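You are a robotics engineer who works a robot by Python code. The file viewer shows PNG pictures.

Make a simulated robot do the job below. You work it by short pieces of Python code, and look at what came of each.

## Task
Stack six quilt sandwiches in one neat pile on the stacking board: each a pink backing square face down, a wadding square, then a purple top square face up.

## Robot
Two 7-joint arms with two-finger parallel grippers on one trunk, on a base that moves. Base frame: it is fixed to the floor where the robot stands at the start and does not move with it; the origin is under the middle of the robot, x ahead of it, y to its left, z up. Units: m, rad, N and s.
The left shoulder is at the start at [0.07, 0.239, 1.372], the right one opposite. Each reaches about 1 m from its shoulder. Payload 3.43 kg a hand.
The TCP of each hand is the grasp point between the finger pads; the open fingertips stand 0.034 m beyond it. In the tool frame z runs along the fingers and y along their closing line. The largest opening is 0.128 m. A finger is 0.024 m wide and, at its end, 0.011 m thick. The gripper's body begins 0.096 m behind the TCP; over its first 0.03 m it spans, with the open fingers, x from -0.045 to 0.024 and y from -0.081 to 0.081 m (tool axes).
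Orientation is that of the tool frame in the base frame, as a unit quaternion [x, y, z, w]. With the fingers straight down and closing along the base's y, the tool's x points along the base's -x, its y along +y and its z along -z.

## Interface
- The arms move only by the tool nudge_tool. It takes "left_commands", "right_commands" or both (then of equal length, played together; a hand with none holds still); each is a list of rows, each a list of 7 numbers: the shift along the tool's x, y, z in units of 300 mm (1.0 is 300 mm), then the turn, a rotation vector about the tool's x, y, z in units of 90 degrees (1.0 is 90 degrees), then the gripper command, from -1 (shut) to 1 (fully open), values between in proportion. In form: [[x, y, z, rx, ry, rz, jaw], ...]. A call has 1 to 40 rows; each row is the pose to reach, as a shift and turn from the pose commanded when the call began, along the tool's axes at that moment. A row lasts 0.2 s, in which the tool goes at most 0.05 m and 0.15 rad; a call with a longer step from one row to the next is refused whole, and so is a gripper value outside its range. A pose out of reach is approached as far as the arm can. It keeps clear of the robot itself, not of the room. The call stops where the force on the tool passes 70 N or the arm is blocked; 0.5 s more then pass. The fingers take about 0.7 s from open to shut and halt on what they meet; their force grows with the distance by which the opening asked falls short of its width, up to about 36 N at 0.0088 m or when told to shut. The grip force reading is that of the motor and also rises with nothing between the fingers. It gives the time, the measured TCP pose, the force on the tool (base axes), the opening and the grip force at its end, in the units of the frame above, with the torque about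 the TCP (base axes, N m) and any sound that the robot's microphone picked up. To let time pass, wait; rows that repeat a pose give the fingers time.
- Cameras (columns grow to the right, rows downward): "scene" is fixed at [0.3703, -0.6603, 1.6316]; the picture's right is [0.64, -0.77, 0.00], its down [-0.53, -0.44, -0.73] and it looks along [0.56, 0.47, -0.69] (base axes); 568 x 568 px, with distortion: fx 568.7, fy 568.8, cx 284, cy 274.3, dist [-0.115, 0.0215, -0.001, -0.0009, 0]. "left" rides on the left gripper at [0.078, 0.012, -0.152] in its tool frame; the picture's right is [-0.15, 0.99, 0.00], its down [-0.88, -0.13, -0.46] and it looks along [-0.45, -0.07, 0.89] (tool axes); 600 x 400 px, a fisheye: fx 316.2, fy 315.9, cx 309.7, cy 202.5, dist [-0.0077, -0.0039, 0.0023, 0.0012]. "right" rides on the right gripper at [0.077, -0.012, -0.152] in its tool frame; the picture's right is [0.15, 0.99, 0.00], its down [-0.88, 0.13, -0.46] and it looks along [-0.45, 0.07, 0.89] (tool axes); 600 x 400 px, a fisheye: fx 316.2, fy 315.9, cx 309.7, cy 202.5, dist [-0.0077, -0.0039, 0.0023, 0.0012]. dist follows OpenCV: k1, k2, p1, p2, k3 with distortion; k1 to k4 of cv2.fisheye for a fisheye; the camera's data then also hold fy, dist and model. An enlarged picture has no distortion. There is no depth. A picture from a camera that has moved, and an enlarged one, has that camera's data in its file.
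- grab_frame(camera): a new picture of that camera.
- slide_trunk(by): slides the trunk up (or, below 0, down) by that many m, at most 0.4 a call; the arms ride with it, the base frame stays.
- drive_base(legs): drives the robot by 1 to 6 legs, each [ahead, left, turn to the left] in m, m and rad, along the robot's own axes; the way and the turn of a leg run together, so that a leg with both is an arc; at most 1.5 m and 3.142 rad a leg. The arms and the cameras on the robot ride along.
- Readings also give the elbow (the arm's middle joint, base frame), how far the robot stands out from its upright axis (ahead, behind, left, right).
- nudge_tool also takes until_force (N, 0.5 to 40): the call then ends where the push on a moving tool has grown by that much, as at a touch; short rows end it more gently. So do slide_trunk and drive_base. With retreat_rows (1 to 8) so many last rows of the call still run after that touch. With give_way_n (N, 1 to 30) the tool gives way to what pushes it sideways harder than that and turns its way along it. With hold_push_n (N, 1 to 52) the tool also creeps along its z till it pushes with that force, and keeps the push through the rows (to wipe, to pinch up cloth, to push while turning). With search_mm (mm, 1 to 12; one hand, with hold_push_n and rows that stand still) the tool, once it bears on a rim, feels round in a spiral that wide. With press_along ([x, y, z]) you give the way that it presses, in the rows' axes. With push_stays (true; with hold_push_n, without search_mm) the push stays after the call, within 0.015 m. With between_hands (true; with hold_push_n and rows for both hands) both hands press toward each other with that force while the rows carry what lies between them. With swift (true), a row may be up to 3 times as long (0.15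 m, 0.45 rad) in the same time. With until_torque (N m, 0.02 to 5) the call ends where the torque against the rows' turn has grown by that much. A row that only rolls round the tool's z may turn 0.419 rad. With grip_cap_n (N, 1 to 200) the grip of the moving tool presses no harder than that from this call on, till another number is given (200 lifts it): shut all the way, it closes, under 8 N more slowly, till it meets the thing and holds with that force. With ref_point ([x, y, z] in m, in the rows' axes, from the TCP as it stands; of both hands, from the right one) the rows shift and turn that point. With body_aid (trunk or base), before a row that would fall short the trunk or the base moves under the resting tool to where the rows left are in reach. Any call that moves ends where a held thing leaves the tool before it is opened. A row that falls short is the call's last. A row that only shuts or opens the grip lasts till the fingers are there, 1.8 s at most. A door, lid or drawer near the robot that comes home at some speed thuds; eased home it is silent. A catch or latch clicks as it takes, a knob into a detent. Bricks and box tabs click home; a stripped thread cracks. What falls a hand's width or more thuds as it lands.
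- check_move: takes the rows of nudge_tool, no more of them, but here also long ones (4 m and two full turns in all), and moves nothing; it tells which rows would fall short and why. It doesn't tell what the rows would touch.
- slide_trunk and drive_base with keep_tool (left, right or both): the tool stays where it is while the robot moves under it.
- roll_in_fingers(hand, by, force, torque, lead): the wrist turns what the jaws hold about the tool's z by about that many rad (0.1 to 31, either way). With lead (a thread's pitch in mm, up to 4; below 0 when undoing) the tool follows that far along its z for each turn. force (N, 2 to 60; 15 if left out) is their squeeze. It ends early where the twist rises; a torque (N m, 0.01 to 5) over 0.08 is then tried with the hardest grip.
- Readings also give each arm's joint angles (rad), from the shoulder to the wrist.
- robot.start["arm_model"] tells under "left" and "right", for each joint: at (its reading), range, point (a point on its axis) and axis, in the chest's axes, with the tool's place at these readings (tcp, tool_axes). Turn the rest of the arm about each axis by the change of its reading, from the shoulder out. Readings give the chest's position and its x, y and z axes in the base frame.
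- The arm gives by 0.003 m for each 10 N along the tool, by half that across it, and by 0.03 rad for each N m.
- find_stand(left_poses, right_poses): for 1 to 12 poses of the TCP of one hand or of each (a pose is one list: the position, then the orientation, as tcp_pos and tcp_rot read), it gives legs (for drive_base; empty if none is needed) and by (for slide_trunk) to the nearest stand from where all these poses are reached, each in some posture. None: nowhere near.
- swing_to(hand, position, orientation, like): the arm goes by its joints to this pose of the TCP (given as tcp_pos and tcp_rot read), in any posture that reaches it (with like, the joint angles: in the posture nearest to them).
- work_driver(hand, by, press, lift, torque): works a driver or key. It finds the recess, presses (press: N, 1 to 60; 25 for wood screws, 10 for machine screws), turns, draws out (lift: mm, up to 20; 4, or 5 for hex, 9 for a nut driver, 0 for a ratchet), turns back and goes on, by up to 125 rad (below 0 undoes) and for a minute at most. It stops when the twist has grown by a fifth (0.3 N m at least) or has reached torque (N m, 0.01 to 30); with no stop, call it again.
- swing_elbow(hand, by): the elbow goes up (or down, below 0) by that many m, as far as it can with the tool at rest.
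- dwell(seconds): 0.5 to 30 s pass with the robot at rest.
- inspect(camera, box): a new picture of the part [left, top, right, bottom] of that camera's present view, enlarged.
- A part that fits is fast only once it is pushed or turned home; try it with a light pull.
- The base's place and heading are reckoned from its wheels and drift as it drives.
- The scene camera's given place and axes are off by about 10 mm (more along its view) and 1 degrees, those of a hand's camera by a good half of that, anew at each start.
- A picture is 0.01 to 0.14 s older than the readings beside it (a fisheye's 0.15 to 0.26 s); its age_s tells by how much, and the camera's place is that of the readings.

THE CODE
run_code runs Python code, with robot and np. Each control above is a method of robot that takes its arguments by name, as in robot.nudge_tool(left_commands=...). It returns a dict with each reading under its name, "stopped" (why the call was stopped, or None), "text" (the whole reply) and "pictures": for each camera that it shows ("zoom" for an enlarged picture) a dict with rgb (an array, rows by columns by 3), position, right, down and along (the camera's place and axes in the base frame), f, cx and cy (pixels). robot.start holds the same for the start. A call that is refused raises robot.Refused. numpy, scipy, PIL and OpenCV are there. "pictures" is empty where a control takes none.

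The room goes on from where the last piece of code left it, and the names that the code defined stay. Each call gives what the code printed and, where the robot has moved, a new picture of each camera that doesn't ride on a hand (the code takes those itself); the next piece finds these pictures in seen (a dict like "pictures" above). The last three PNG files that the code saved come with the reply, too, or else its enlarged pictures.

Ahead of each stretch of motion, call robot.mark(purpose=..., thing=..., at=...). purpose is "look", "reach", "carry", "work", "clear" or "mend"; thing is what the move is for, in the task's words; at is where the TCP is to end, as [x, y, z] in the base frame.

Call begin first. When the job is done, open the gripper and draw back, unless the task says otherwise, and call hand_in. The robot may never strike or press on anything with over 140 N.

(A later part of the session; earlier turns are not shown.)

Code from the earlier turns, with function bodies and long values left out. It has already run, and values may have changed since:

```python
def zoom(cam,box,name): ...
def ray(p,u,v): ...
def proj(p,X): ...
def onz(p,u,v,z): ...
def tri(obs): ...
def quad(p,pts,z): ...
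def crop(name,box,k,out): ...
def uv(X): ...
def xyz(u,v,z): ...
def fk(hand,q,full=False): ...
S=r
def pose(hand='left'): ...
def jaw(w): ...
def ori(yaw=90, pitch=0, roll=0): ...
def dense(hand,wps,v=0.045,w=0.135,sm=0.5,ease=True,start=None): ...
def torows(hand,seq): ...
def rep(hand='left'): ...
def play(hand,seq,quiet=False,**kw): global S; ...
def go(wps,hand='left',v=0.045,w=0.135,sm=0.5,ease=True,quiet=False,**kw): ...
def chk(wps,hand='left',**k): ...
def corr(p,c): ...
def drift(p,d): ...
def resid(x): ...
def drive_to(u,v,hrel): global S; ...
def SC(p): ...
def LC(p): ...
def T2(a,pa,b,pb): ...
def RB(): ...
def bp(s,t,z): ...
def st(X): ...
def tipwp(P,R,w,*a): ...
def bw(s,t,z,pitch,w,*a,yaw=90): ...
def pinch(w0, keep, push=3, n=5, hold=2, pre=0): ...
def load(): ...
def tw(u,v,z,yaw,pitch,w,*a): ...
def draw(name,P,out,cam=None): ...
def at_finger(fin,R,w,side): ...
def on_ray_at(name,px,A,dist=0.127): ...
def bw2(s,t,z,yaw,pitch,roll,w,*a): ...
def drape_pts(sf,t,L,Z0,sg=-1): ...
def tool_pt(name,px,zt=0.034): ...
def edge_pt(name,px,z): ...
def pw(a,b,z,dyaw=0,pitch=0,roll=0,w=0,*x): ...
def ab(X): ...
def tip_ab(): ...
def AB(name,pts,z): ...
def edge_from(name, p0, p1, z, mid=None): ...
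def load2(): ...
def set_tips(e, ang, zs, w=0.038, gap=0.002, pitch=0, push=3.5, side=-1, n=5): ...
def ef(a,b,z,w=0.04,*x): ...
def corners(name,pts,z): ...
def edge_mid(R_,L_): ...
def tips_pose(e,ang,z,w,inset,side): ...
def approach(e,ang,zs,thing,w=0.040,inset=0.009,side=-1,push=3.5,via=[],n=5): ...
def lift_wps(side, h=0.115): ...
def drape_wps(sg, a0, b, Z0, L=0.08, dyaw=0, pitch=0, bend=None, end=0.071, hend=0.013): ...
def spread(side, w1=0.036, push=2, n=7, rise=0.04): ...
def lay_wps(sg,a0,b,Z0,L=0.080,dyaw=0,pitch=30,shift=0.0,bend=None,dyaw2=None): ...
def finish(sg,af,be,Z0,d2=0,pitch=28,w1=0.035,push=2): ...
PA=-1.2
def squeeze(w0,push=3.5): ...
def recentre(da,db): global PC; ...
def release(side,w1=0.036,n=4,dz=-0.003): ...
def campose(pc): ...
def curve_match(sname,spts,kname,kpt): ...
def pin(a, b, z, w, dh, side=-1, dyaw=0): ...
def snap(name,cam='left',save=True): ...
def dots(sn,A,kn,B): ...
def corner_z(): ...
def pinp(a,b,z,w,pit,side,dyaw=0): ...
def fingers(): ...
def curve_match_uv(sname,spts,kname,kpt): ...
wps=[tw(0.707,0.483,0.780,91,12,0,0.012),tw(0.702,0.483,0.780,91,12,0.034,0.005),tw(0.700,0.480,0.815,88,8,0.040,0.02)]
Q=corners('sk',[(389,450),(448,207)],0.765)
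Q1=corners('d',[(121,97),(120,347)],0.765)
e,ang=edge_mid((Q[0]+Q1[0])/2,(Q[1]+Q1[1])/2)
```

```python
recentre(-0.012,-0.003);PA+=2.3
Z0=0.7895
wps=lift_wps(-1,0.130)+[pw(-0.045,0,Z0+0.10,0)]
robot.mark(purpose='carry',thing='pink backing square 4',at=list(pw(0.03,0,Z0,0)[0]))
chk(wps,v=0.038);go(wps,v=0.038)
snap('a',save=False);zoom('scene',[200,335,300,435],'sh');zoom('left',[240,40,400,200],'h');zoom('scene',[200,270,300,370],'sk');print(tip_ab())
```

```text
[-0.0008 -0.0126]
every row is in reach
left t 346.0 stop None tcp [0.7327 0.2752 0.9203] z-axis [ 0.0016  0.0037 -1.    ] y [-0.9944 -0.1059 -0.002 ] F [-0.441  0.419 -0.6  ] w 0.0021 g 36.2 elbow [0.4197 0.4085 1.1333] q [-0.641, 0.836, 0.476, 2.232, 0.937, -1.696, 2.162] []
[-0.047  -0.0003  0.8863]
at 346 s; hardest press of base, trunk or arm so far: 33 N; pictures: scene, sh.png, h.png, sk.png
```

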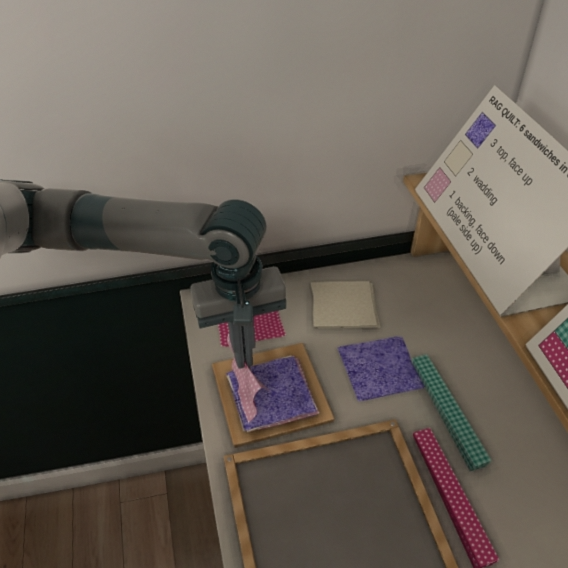

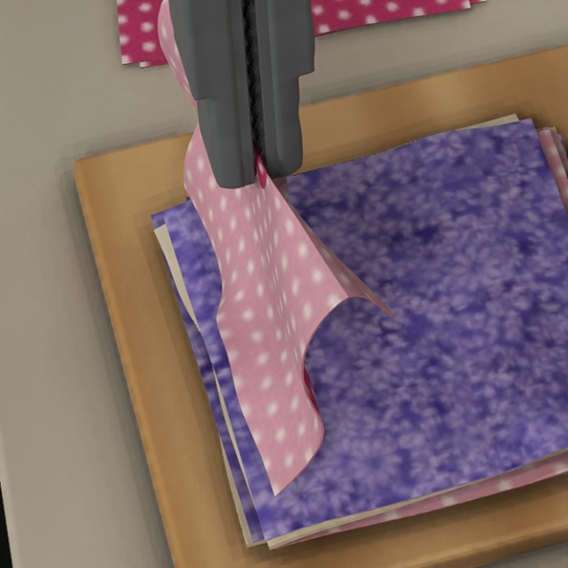

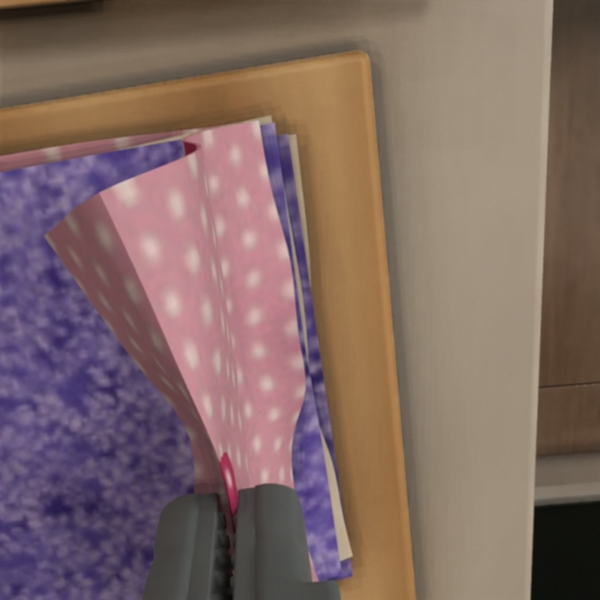

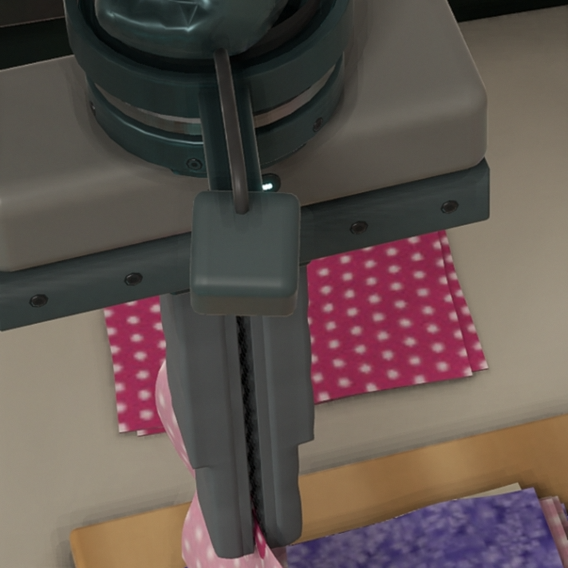

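```python
print(ab(st(T2('sh',(276,495),'h',(258,121)))));print(ab(st(T2('sh',(396,317),'h',(46,236)))));print(ab(st(T2('sh',(219,316),'h',(305,400)))))
for z in (0.805,0.81,0.815): AB('sh',[(184,190)],z)
```

```text
[0.7274 0.2054 0.8202] [0.0004, 0.0004]
[-0.0599 -0.0692  0.8202]
[0.7662 0.2202 0.8769] [0.0001, 0.0001]
[-0.0198 -0.0588  0.8769]
[0.7193 0.267  0.8247] [0.0002, 0.0002]
[-0.0613 -0.0071  0.8247]
sh [[-0.0575, 0.0565, 0.805]]
sh [[-0.0581, 0.0528, 0.81]]
sh [[-0.0587, 0.049, 0.815]]
at 346 s; hardest press of base, trunk or arm so far: 33 N; pictures: none, as the robot has not moved
```

```python
w1,w2=lay_wps(+1,-0.0355,0.005,Z0,L=0.075,pitch=28,shift=0.015)
go(w1,sm=0.35)
snap('a',save=False);zoom('scene',[205,320,335,450],'sd');zoom('left',[170,0,470,300],'d');print(tip_ab())
```

```text
left t 348.5 stop None tcp [0.7918 0.2865 0.8443] z-axis [ 0.4671  0.0534 -0.8826] y [-0.8776 -0.0938 -0.4702] F [-1.2014  0.5973  0.2   ] w 0.0021 g 36.1 elbow [0.3493 0.3421 1.0783] q [-0.668, 0.59, 0.401, 2.114, 0.497, -1.11, 2.004] []
[0.0289 0.0045 0.8143]
at 349 s; hardest press of base, trunk or arm so far: 33 N; pictures: scene, sd.png, d.png
```

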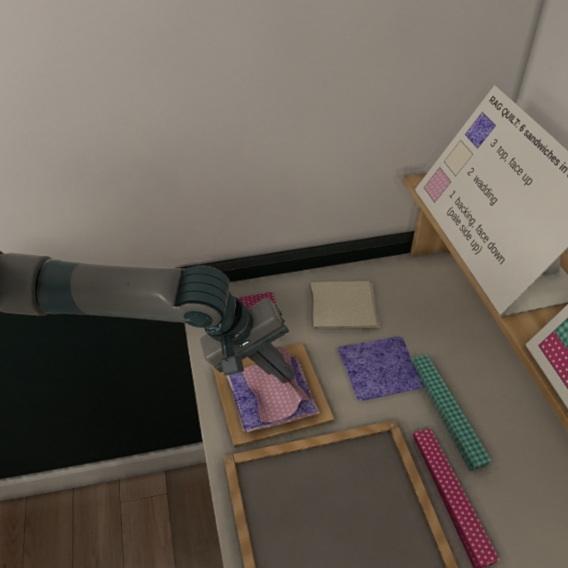

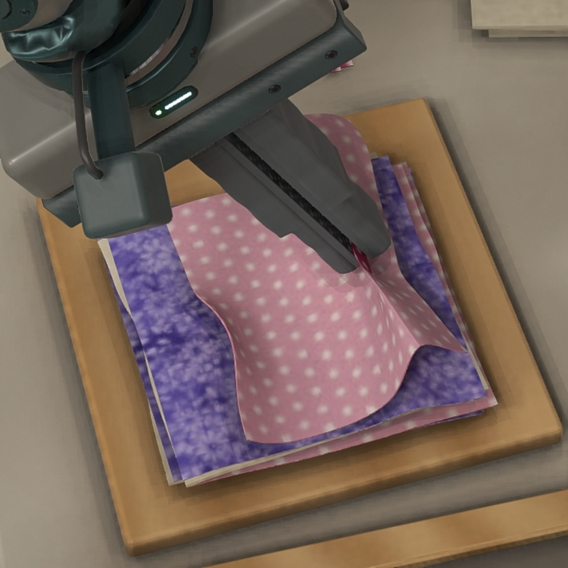

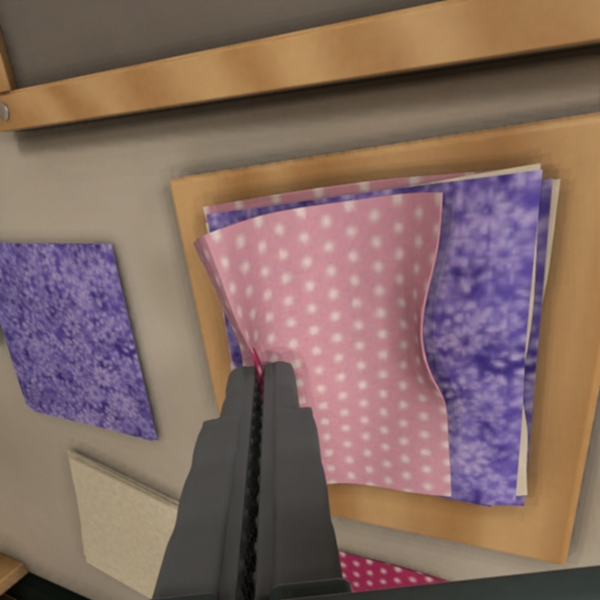

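```python
print(ab(st(T2('sd',(245,440),'d',(442,193)))));print(ab(st(T2('sd',(172,207),'d',(451,495)))));print(ab(st(T2('sd',(228,330),'d',(421,330)))))
finish(+1,0.031,0.003,Z0)
```

```text
[0.7492 0.2162 0.8002] [0.0004, 0.0004]
[-0.037  -0.0609  0.8002]
[0.749  0.4636 0.627 ] [0.0005, 0.0005]
[-0.0106  0.1851  0.627 ]
[0.7489 0.2554 0.8168] [0.0005, 0.0005]
[-0.0331 -0.0218  0.8168]
Fz -3.3 load y -0.0144 tip [0.8098 0.2867 0.787 ]
[0.0307 0.0027 0.787 ]
at 352 s; hardest press of base, trunk or arm so far: 33 N; pictures: scene, sfa.png
```

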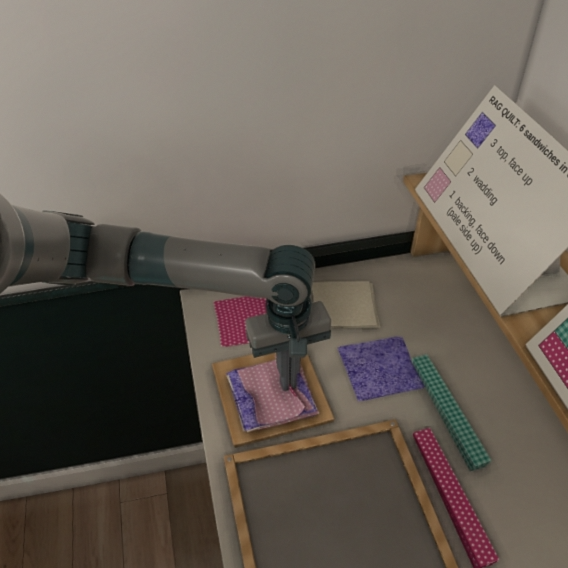

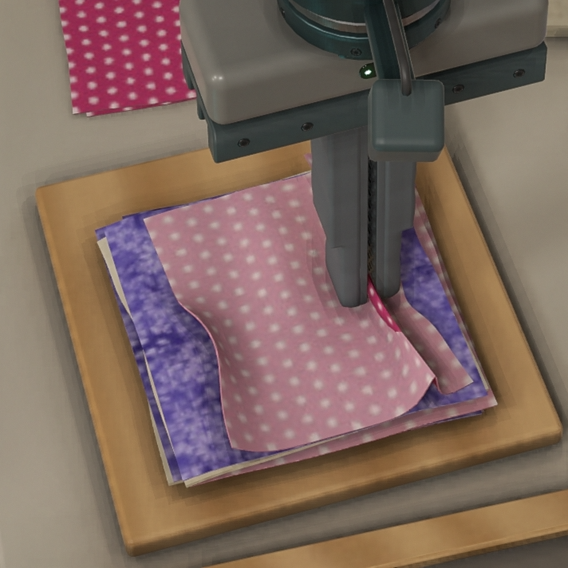

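```python
AB('sfa',[(232,450),(143,219)],0.791)
def spread_sym(w1=0.036,push=2,n=7,da=0.0):
    p,R=pose();w0=S['left_width'];y=R.apply([0,-1,0]);y[2]=0
    play('left',[(p+y*da*min(1,(k+1)/n),R,w) for k,w in enumerate(list(np.linspace(w0,w1,n+1)[1:])+[w1])],hold_push_n=push,quiet=True);load2()
spread_sym(0.037)
snap('a',save=False);zoom('scene',[205,320,335,450],'sd');zoom('left',[170,0,490,320],'d');print(tip_ab())
```

```text
sfa [[-0.0421, -0.0581, 0.791], [-0.0478, 0.06, 0.791]]
Fz -1.4 load y 0.0246 tip [0.8098 0.2869 0.7862]
[0.0308 0.0029 0.7862]
at 363 s; hardest press of base, trunk or arm so far: 33 N; pictures: scene, sd.png, d.png
```

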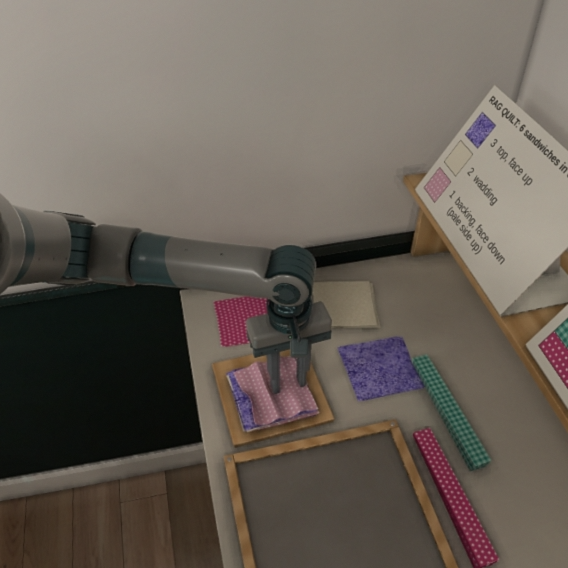

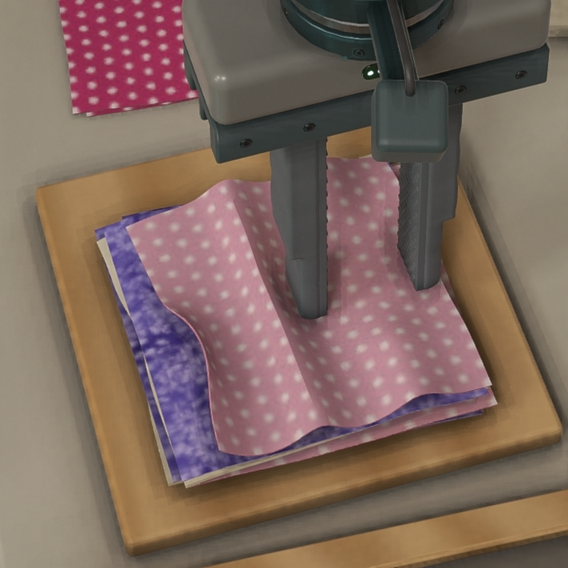

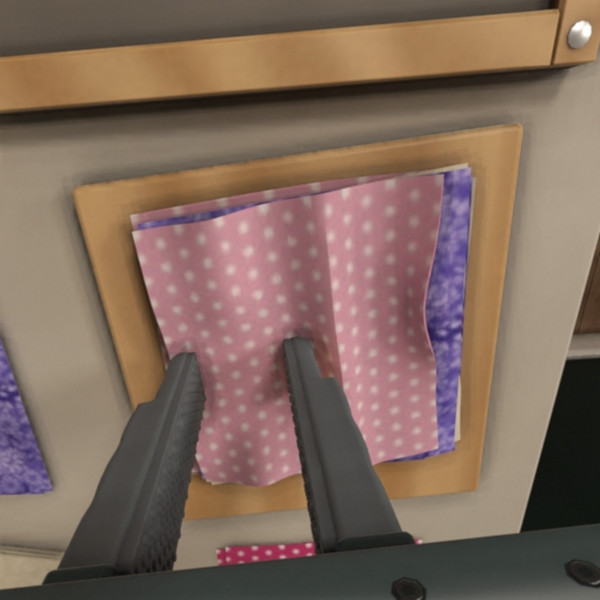

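```python
C,_=corner_z();print(C)
robot.mark(purpose='work',thing='pink backing square 4',at=list(pin(C[0],C[1],C[2],0.1,0.0)[0]))
seq=[pin(C[0],C[1],C[2],0.037,0.003),pin(C[0],C[1],C[2],0.038,0.0058)]+[pin(C[0],C[1],C[2],w,0.0058) for w in (0.045,0.054,0.063,0.072,0.081,0.090,0.097)]
play('left',seq,hold_push_n=1.5,quiet=True);load2();print(corner_z())
snap('a',save=False);zoom('scene',[205,320,335,450],'sd');zoom('left',[150,0,490,340],'d')
```

```text
[0.0584 0.003  0.7862]
Fz 0.8 load y 0.0214 tip [0.7797 0.2821 0.7867]
(array([0.058 , 0.0016, 0.7837]), array([-0.0484,  0.0012,  0.7893]))
at 366 s; hardest press of base, trunk or arm so far: 33 N; pictures: scene, sd.png, d.png
```

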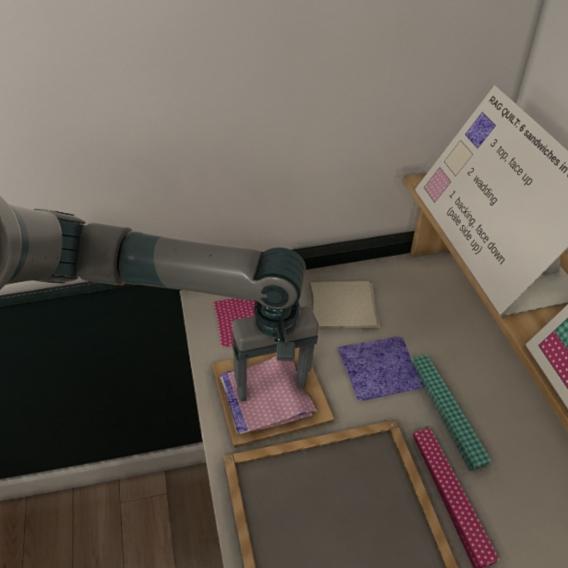

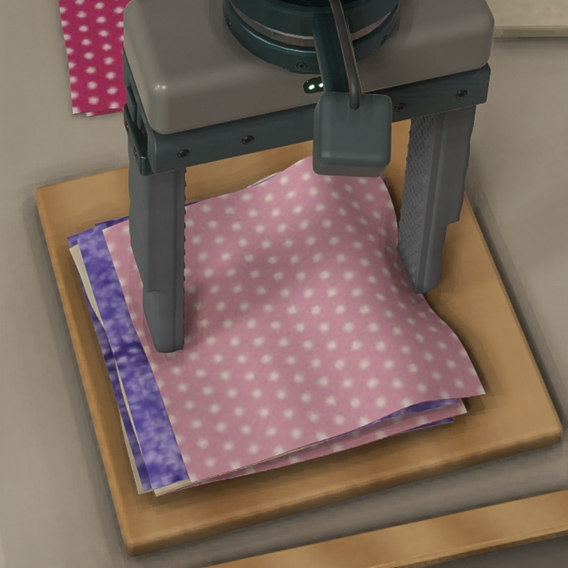

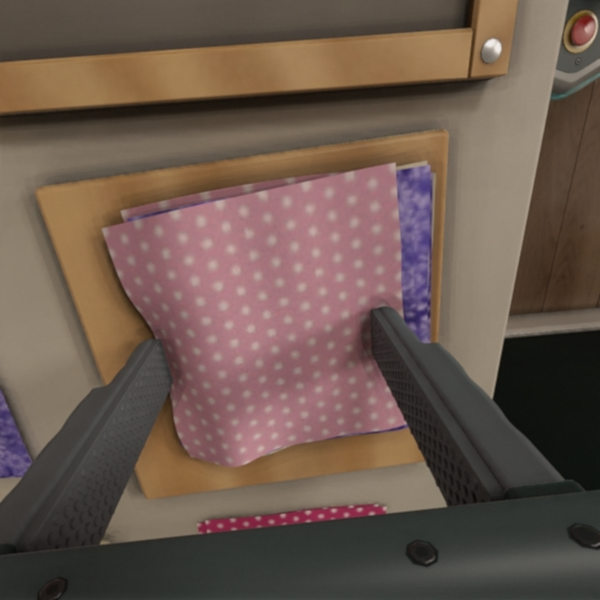

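```python
p,R=pose()
wps=[(p+[0,0,0.016],R,S['left_width'],0.016),pw(-0.02,0,0.808,0,0,0,0.05,0.012),pw(-0.032,0,0.803,0,0,0,0.022,0.008)]
robot.mark(purpose='mend',thing='pink backing square 4',at=list(pw(-0.032,0,0.787,0)[0]))
go(wps,sm=0.3,quiet=True)
snap('a',save=False);zoom('scene',[205,320,335,450],'sd');zoom('left',[130,0,470,340],'d');print(tip_ab())
```

```text
[-0.0324  0.0012  0.8012]
at 367 s; hardest press of base, trunk or arm so far: 33 N; pictures: scene, sd.png, d.png
```

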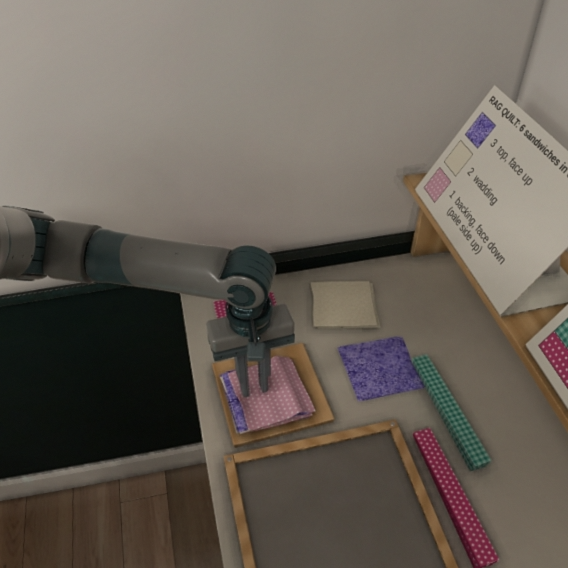

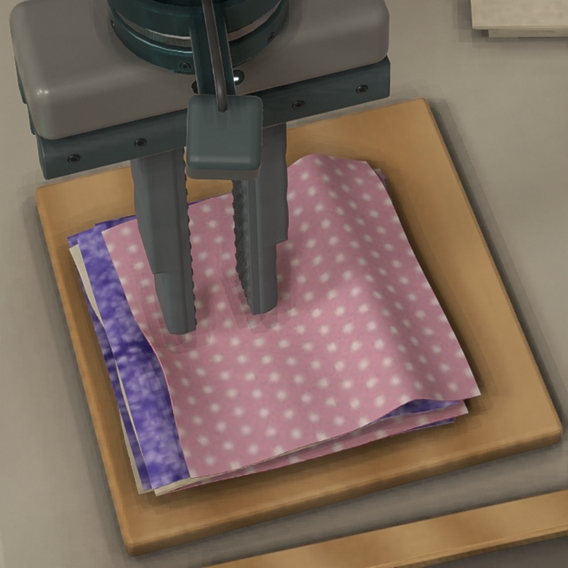

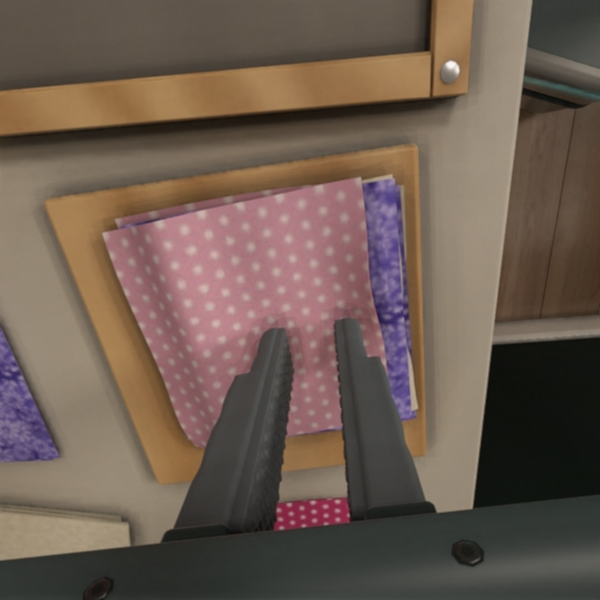

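```python
AB('sd',[(190,482),(102,232),(480,395),(368,161)],0.790)
AB('sd',[(153,487),(77,233)],0.789);AB('sd',[(156,494),(69,247)],0.787);AB('sd',[(467,413),(67,238),(147,493)],0.784)
AB('sd',[(37,188),(131,551),(562,432),(425,99)],0.773)
print(ab(st(T2('sd',(480,395),'d',(104,233)))))
```

```text
sd [[-0.0613, -0.0661, 0.79], [-0.0658, 0.0594, 0.79], [0.0587, -0.0636, 0.79], [0.0526, 0.0611, 0.79]]
sd [[-0.0753, -0.0633, 0.789], [-0.0758, 0.0628, 0.789]]
sd [[-0.0748, -0.0654, 0.787], [-0.0805, 0.0583, 0.787]]
sd [[0.0525, -0.0663, 0.784], [-0.08, 0.0653, 0.784], [-0.0777, -0.0621, 0.784]]
sd [[-0.0854, 0.1036, 0.773], [-0.0887, -0.078, 0.773], [0.0885, -0.0796, 0.773], [0.0924, 0.0993, 0.773]]
[0.845  0.2257 0.7863] [0.0005, 0.0005]
[ 0.0592 -0.0618  0.7863]
at 367 s; hardest press of base, trunk or arm so far: 33 N; pictures: none, as the robot has not moved
```

```python
play('left',[pw(-0.032,0,0.793,0,0,0,0.022)[:3]],quiet=True)
play('left',[pw(-0.032,0,0.788,0,0,0,0.022)[:3]]*2+[pw(-0.032+0.020*k/8,0.008*k/8,0.788,0,0,0,0.022)[:3] for k in range(1,9)],hold_push_n=2.5,quiet=True);load2()
snap('a',save=False);zoom('scene',[205,320,335,450],'sd');zoom('left',[130,0,470,340],'d');print(tip_ab())
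```

```text
Fz -1.3 load y -0.0197 tip [0.7642 0.2853 0.7864]
[-0.0147  0.0063  0.7864]
at 371 s; hardest press of base, trunk or arm so far: 33 N; pictures: scene, sd.png, d.png
```

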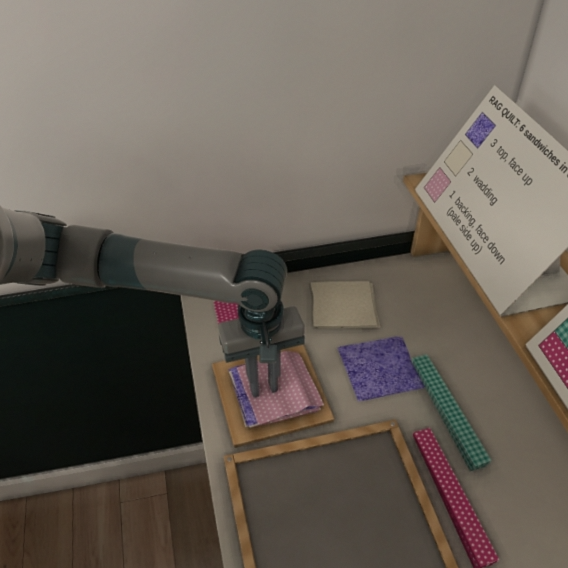

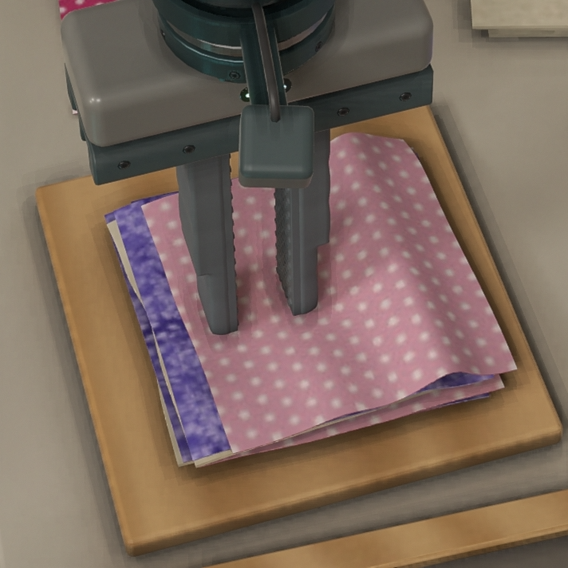

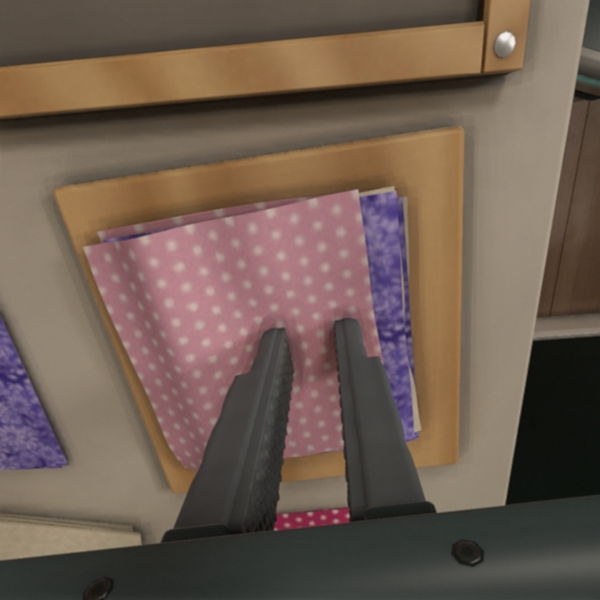

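```python
t0=tip_ab()
play('left',[pw(t0[0],t0[1],0.7885,0,0,0,0.022)[:3],pw(t0[0]-0.016,t0[1],0.7885,0,0,0,0.022)[:3]],quiet=True);print(S['left_force'],tip_ab())
snap('a',save=False);zoom('scene',[205,320,335,450],'sd');zoom('left',[130,0,470,340],'d');print(tip_ab())
```

```text
[0.1, -0.6, -0.1] [-0.027   0.0057  0.7887]
[-0.027   0.0057  0.7887]
at 372 s; hardest press of base, trunk or arm so far: 33 N; pictures: scene, sd.png, d.png
```

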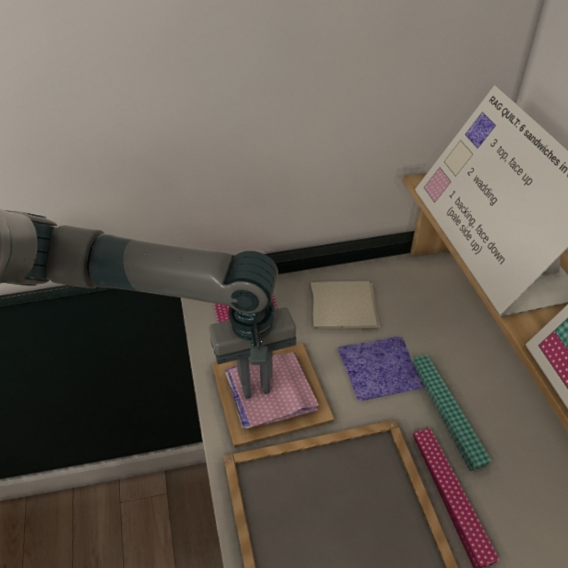

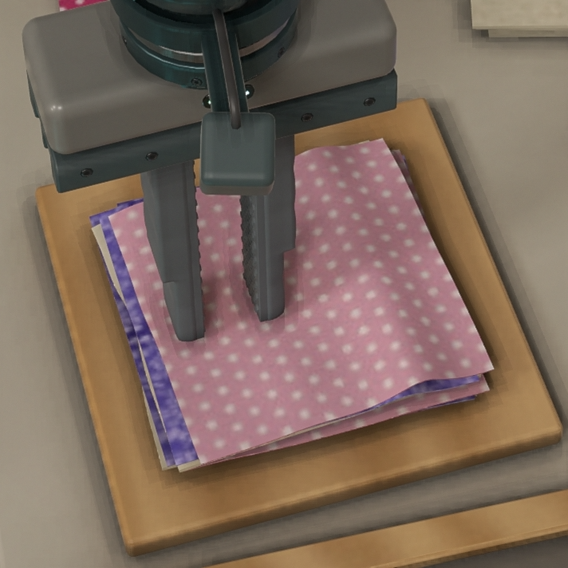

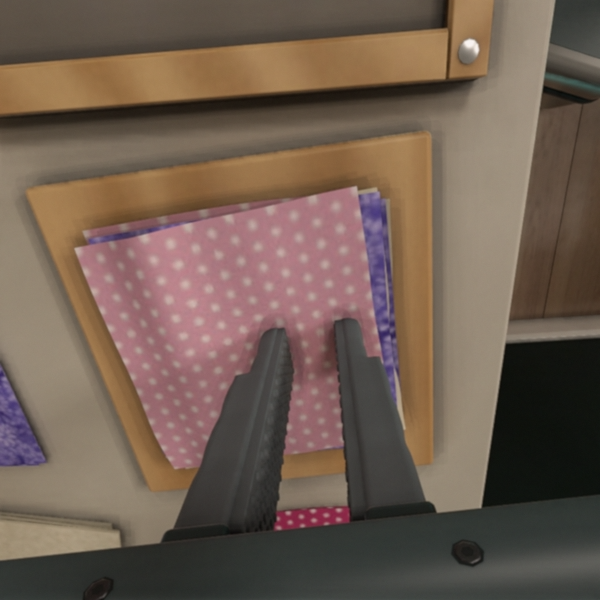

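```python
AB('sd',[(201,464),(108,214),(494,368),(383,138)],0.790)
AB('sd',[(175,465),(99,213)],0.789);AB('sd',[(180,472),(91,228)],0.787);AB('sd',[(490,388),(89,216),(170,470),(403,150)],0.784)
```

```text
sd [[-0.0552, -0.0598, 0.79], [-0.0611, 0.0677, 0.79], [0.0683, -0.0536, 0.79], [0.0628, 0.0711, 0.79]]
sd [[-0.0648, -0.0566, 0.789], [-0.0646, 0.0702, 0.789]]
sd [[-0.0635, -0.0589, 0.787], [-0.0694, 0.0651, 0.787]]
sd [[0.0652, -0.0582, 0.784], [-0.0684, 0.0737, 0.784], [-0.0667, -0.0551, 0.784], [0.0706, 0.0666, 0.784]]
at 372 s; hardest press of base, trunk or arm so far: 33 N; pictures: none, as the robot has not moved
```

```python
recentre(0.0,0.006)
zoom('scene',[290,260,390,360],'sw')
```

```text
[-0.001  -0.0066]
at 372 s; hardest press of base, trunk or arm so far: 33 N; pictures: sw.png
```

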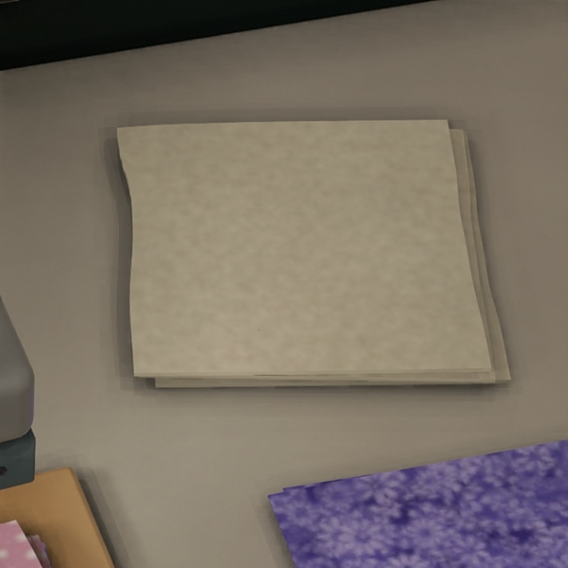

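```python
Wc=corners('sw',[(134,373),(490,369),(447,120),(118,128)],0.7705)
e,ang=edge_mid(Wc[1],Wc[2]);print(e,ang)
p,R=pose()
via=[(p+[0,0,0.018],R,0.022,0.018),tw(0.80,0.325,0.828,92,0,0.035)]
approach(e[:2],ang,0.768,'wadding square 4',w=0.044,inset=0.010,side=-1,push=3,via=via)
snap('a',save=False);zoom('left',[170,40,450,320],'d');zoom('scene',[290,260,390,360],'sw');zoom('scene',[205,320,335,450],'sd')
```

```text
[[0.8925, 0.4297, 0.7705], [1.0168, 0.4063, 0.7705], [1.0406, 0.5307, 0.7705], [0.9159, 0.5516, 0.7705]] [0.1241, 0.1265, 0.1266, 0.1265]
[1.0287 0.4685 0.7705] -10.842989254173538
every row is in reach
left t 376.8 stop None tcp [0.9956 0.4742 0.8018] z-axis [-0.0015 -0.0061 -1.    ] y [-0.9814  0.1918  0.0003] F [-0.2165 -1.5405  3.1   ] w 0.0442 g 0.1 elbow [0.7085 0.3343 1.1486] q [0.48, 0.887, -0.127, 0.602, 0.876, -1.318, 0.984] []
Fz -3.1 load y 0.0214 tip [0.9955 0.474  0.7678]
at 377 s; hardest press of base, trunk or arm so far: 33 N; pictures: scene, d.png, sw.png, sd.png
```

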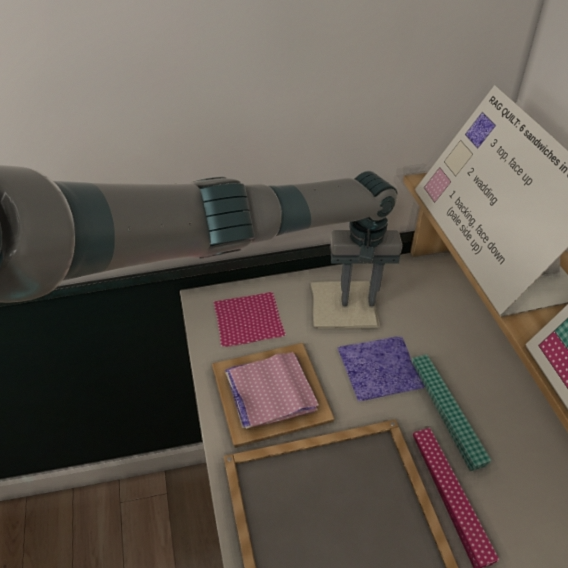

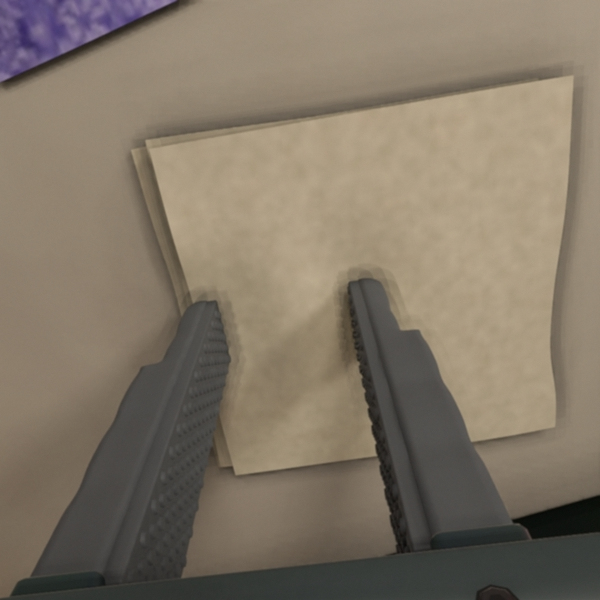

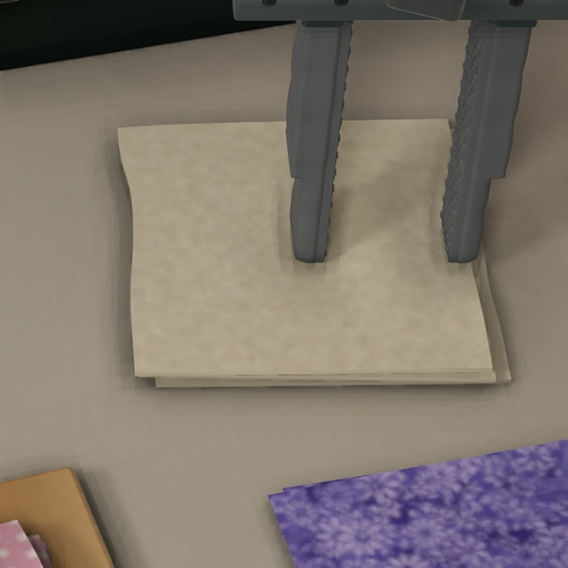

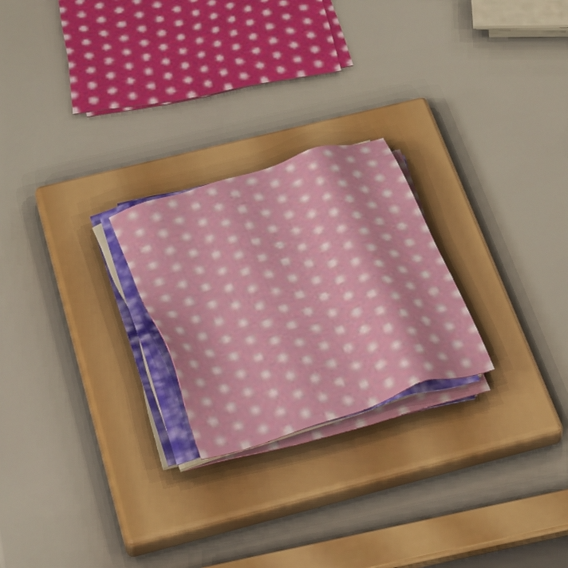

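```python
squeeze(0.044,3);print(S['left_width'])
snap('a',save=False);zoom('left',[170,40,450,320],'d');zoom('scene',[330,280,395,345],'sw')
```

```text
left t 379.0 stop None tcp [0.9959 0.474  0.8019] z-axis [-0.0021 -0.0034 -1.    ] y [-0.9814  0.1918  0.0014] F [0.338  0.8808 2.5   ] w 0.0035 g 36.5 elbow [0.7068 0.3302 1.1434] q [0.475, 0.887, -0.126, 0.613, 0.874, -1.319, 0.993] []
Fz -2.5 load y 0.0342 tip [0.9958 0.4739 0.7679]
0.0035
at 379 s; hardest press of base, trunk or arm so far: 33 N; pictures: scene, d.png, sw.png
```

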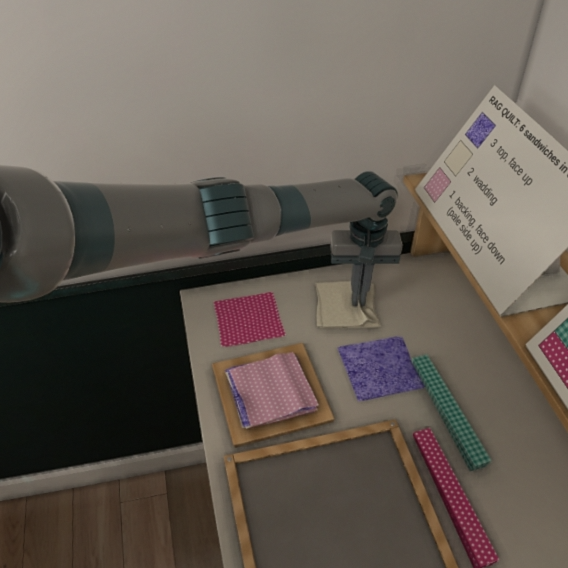

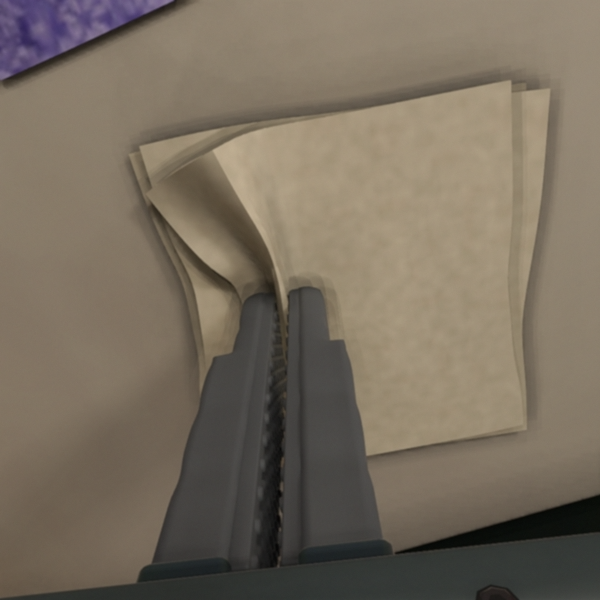

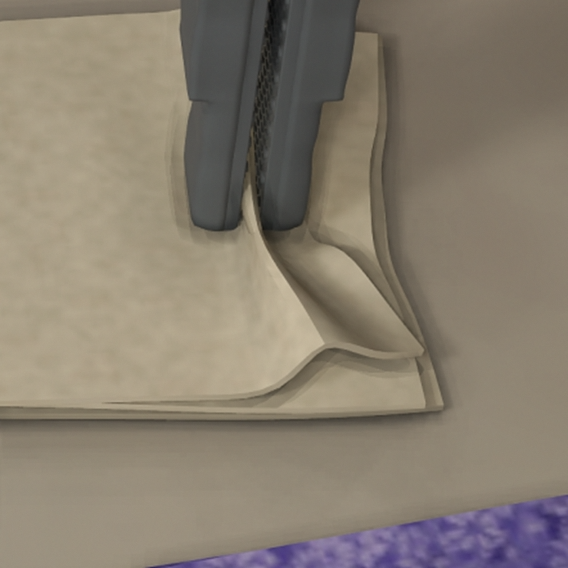

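```python
Z0=0.7905
wps=lift_wps(-1,0.125)+[pw(-0.056,0,Z0+0.10,0)]
robot.mark(purpose='carry',thing='wadding square 4',at=list(pw(0.015,0,Z0+0.02,0)[0]))
chk(wps,v=0.038);go(wps,v=0.038)
snap('a',save=False);zoom('scene',[200,335,300,435],'sh');zoom('left',[250,50,370,170],'h');zoom('scene',[290,260,390,360],'sw');print(tip_ab())
```

```text
every row is in reach
left t 383.3 stop None tcp [0.723  0.2794 0.9226] z-axis [ 0.0018 -0.0008 -1.    ] y [-0.9934 -0.1148 -0.0017] F [ 0.1609 -0.3796  1.2   ] w 0.0035 g 35.6 elbow [0.4093 0.4058 1.1297] q [-0.665, 0.812, 0.513, 2.25, 0.937, -1.705, 2.147] []
[-0.0562 -0.0012  0.8886]
at 383 s; hardest press of base, trunk or arm so far: 33 N; pictures: scene, sh.png, h.png, sw.png
```

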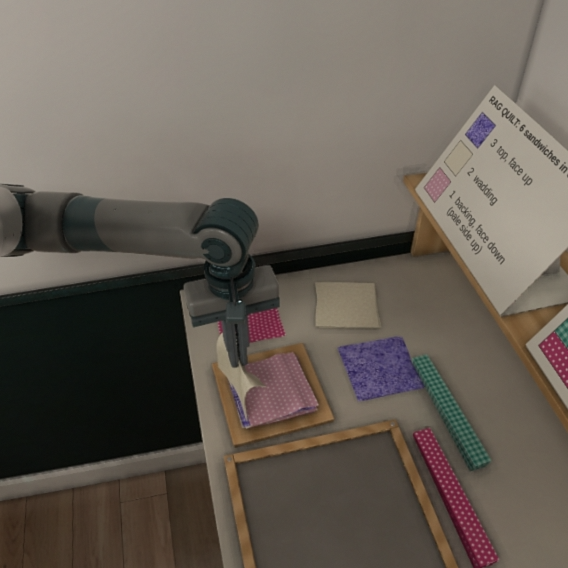

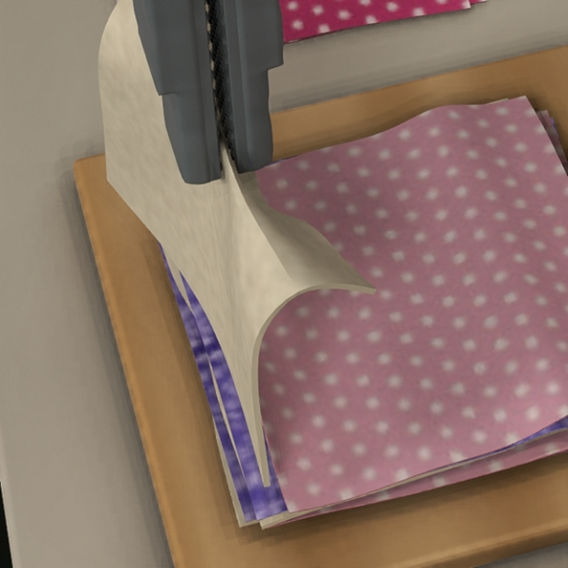

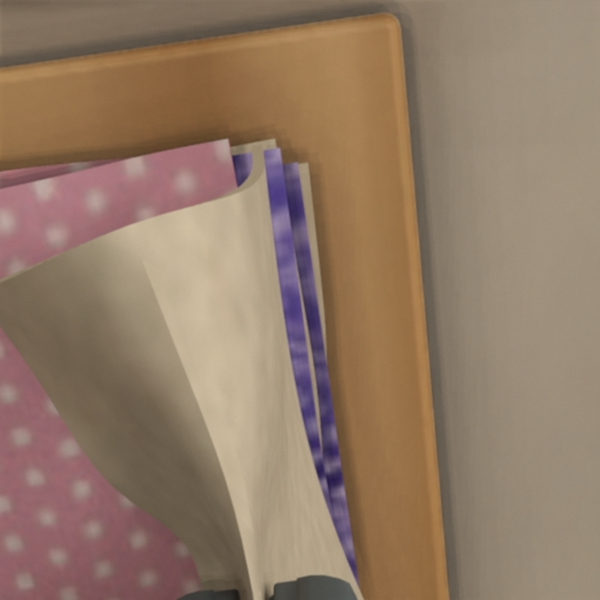

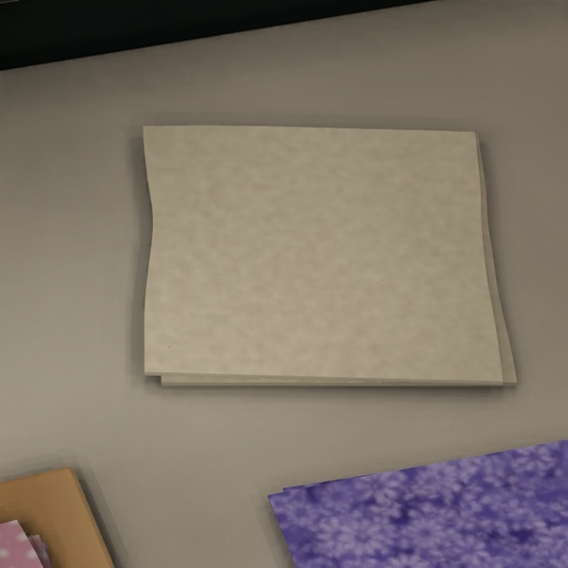

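```python
print(ab(st(T2('sh',(266,486),'h',(256,147)))))
for z in (0.805,0.81,0.815): AB('sh',[(107,177),(160,243),(215,350)],z)
zoom('left',[270,120,400,290],'h2')
```

```text
[0.726  0.2173 0.8068] [0.0007, 0.0007]
[-0.06   -0.0632  0.8068]
sh [[-0.0798, 0.0631, 0.805], [-0.0697, 0.0327, 0.805], [-0.063, -0.0113, 0.805]]
sh [[-0.0803, 0.0593, 0.81], [-0.0702, 0.0291, 0.81], [-0.0636, -0.0147, 0.81]]
sh [[-0.0808, 0.0554, 0.815], [-0.0707, 0.0254, 0.815], [-0.0642, -0.0181, 0.815]]
at 383 s; hardest press of base, trunk or arm so far: 33 N; pictures: h2.png
```

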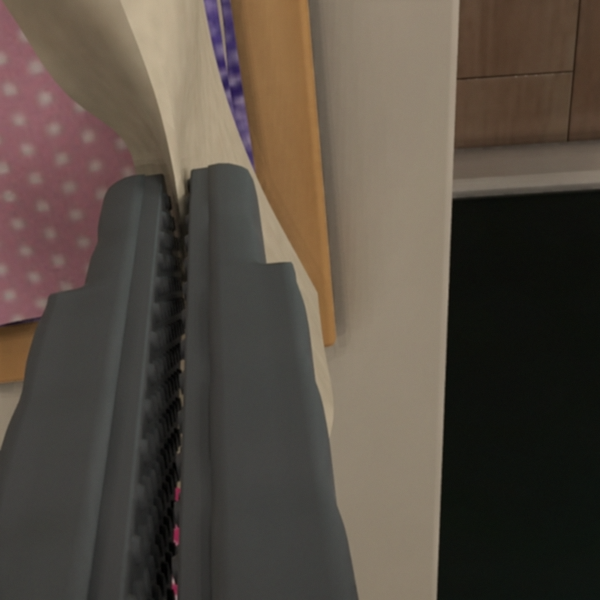

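```python
w1,w2=lay_wps(+1,-0.0525,0.001,Z0,L=0.081,dyaw=-5,dyaw2=-1,pitch=28,shift=0.002)
go(w1,sm=0.35)
snap('a',save=False);zoom('scene',[205,320,335,450],'sd');zoom('left',[170,0,490,320],'d');print(tip_ab())
```

```text
left t 385.4 stop None tcp [0.7768 0.2888 0.842 ] z-axis [ 0.4659  0.0536 -0.8832] y [-0.8803 -0.0727 -0.4688] F [-0.1586 -0.6204  0.8   ] w 0.0035 g 36.1 elbow [0.3338 0.336  1.0762] q [-0.691, 0.545, 0.431, 2.122, 0.499, -1.11, 1.939] []
[0.0141 0.0025 0.812 ]
at 385 s; hardest press of base, trunk or arm so far: 33 N; pictures: scene, sd.png, d.png
```

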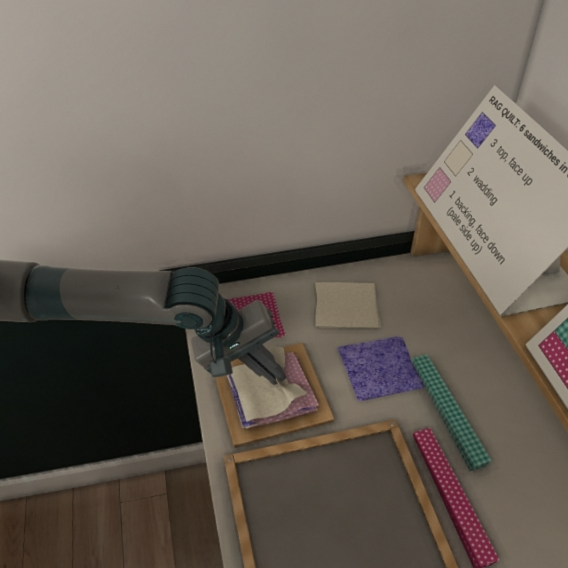

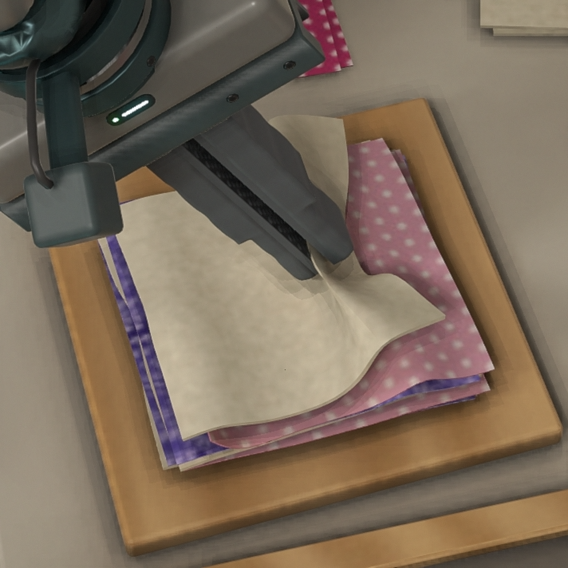

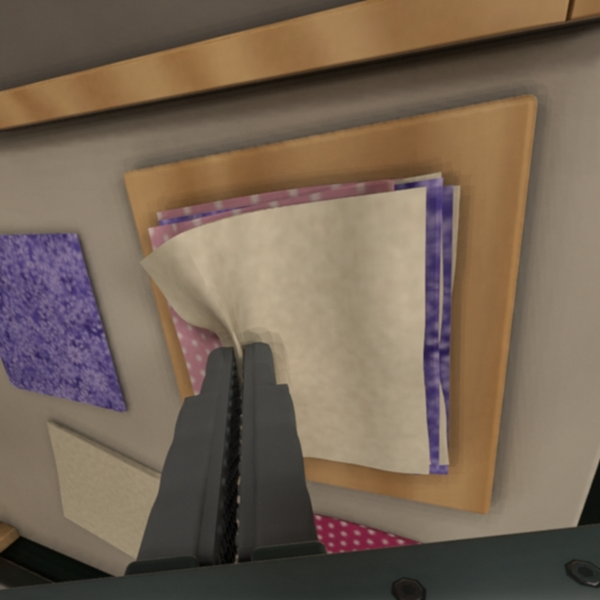

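```python
zoom('scene',[230,395,280,445],'s1');zoom('left',[350,70,430,150],'d1')
```

```text
at 385 s; hardest press of base, trunk or arm so far: 33 N; pictures: s1.png, d1.png
```

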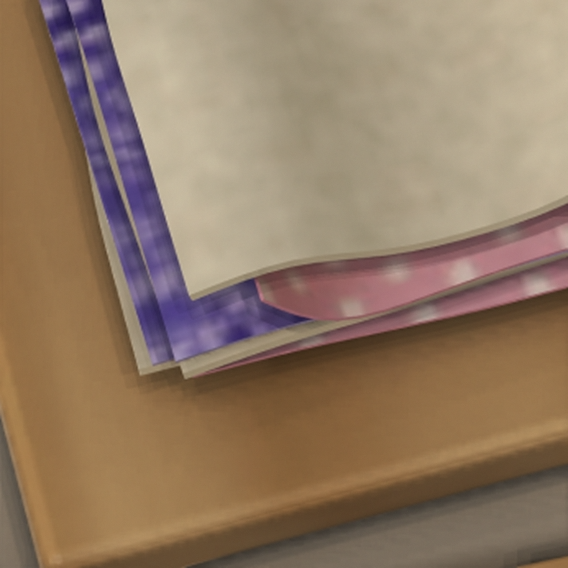

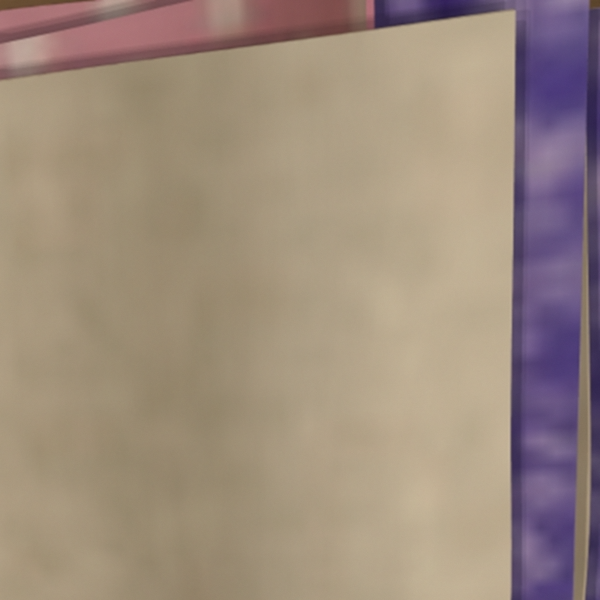

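```python
wps=[pw(-0.005,0.001,Z0+0.035,-1,18,0,0,0.02),pw(-0.030,0.001,Z0+0.062,-3,5,0,0,0.02),pw(-0.040,0.001,Z0+0.085,-4,0,0,0,0.02),pw(-0.035,0.001,Z0+0.105,-4,0,0,0,0.02)]
robot.mark(purpose='mend',thing='wadding square 4',at=list(wps[-1][0]))
go(wps,sm=0.35)
snap('a',save=False);zoom('scene',[200,335,310,445],'sh');zoom('left',[250,40,430,220],'h');print(tip_ab())
```

```text
left t 387.3 stop None tcp [0.744  0.2833 0.9299] z-axis [ 0.0028 -0.0035 -1.    ] y [-0.9991 -0.0425 -0.0026] F [-0.419 -0.441  0.7  ] w 0.0035 g 35.9 elbow [0.4293 0.4135 1.1402] q [-0.628, 0.86, 0.499, 2.208, 0.976, -1.702, 2.084] []
[-0.0349  0.0003  0.8959]
at 388 s; hardest press of base, trunk or arm so far: 33 N; pictures: scene, sh.png, h.png
```

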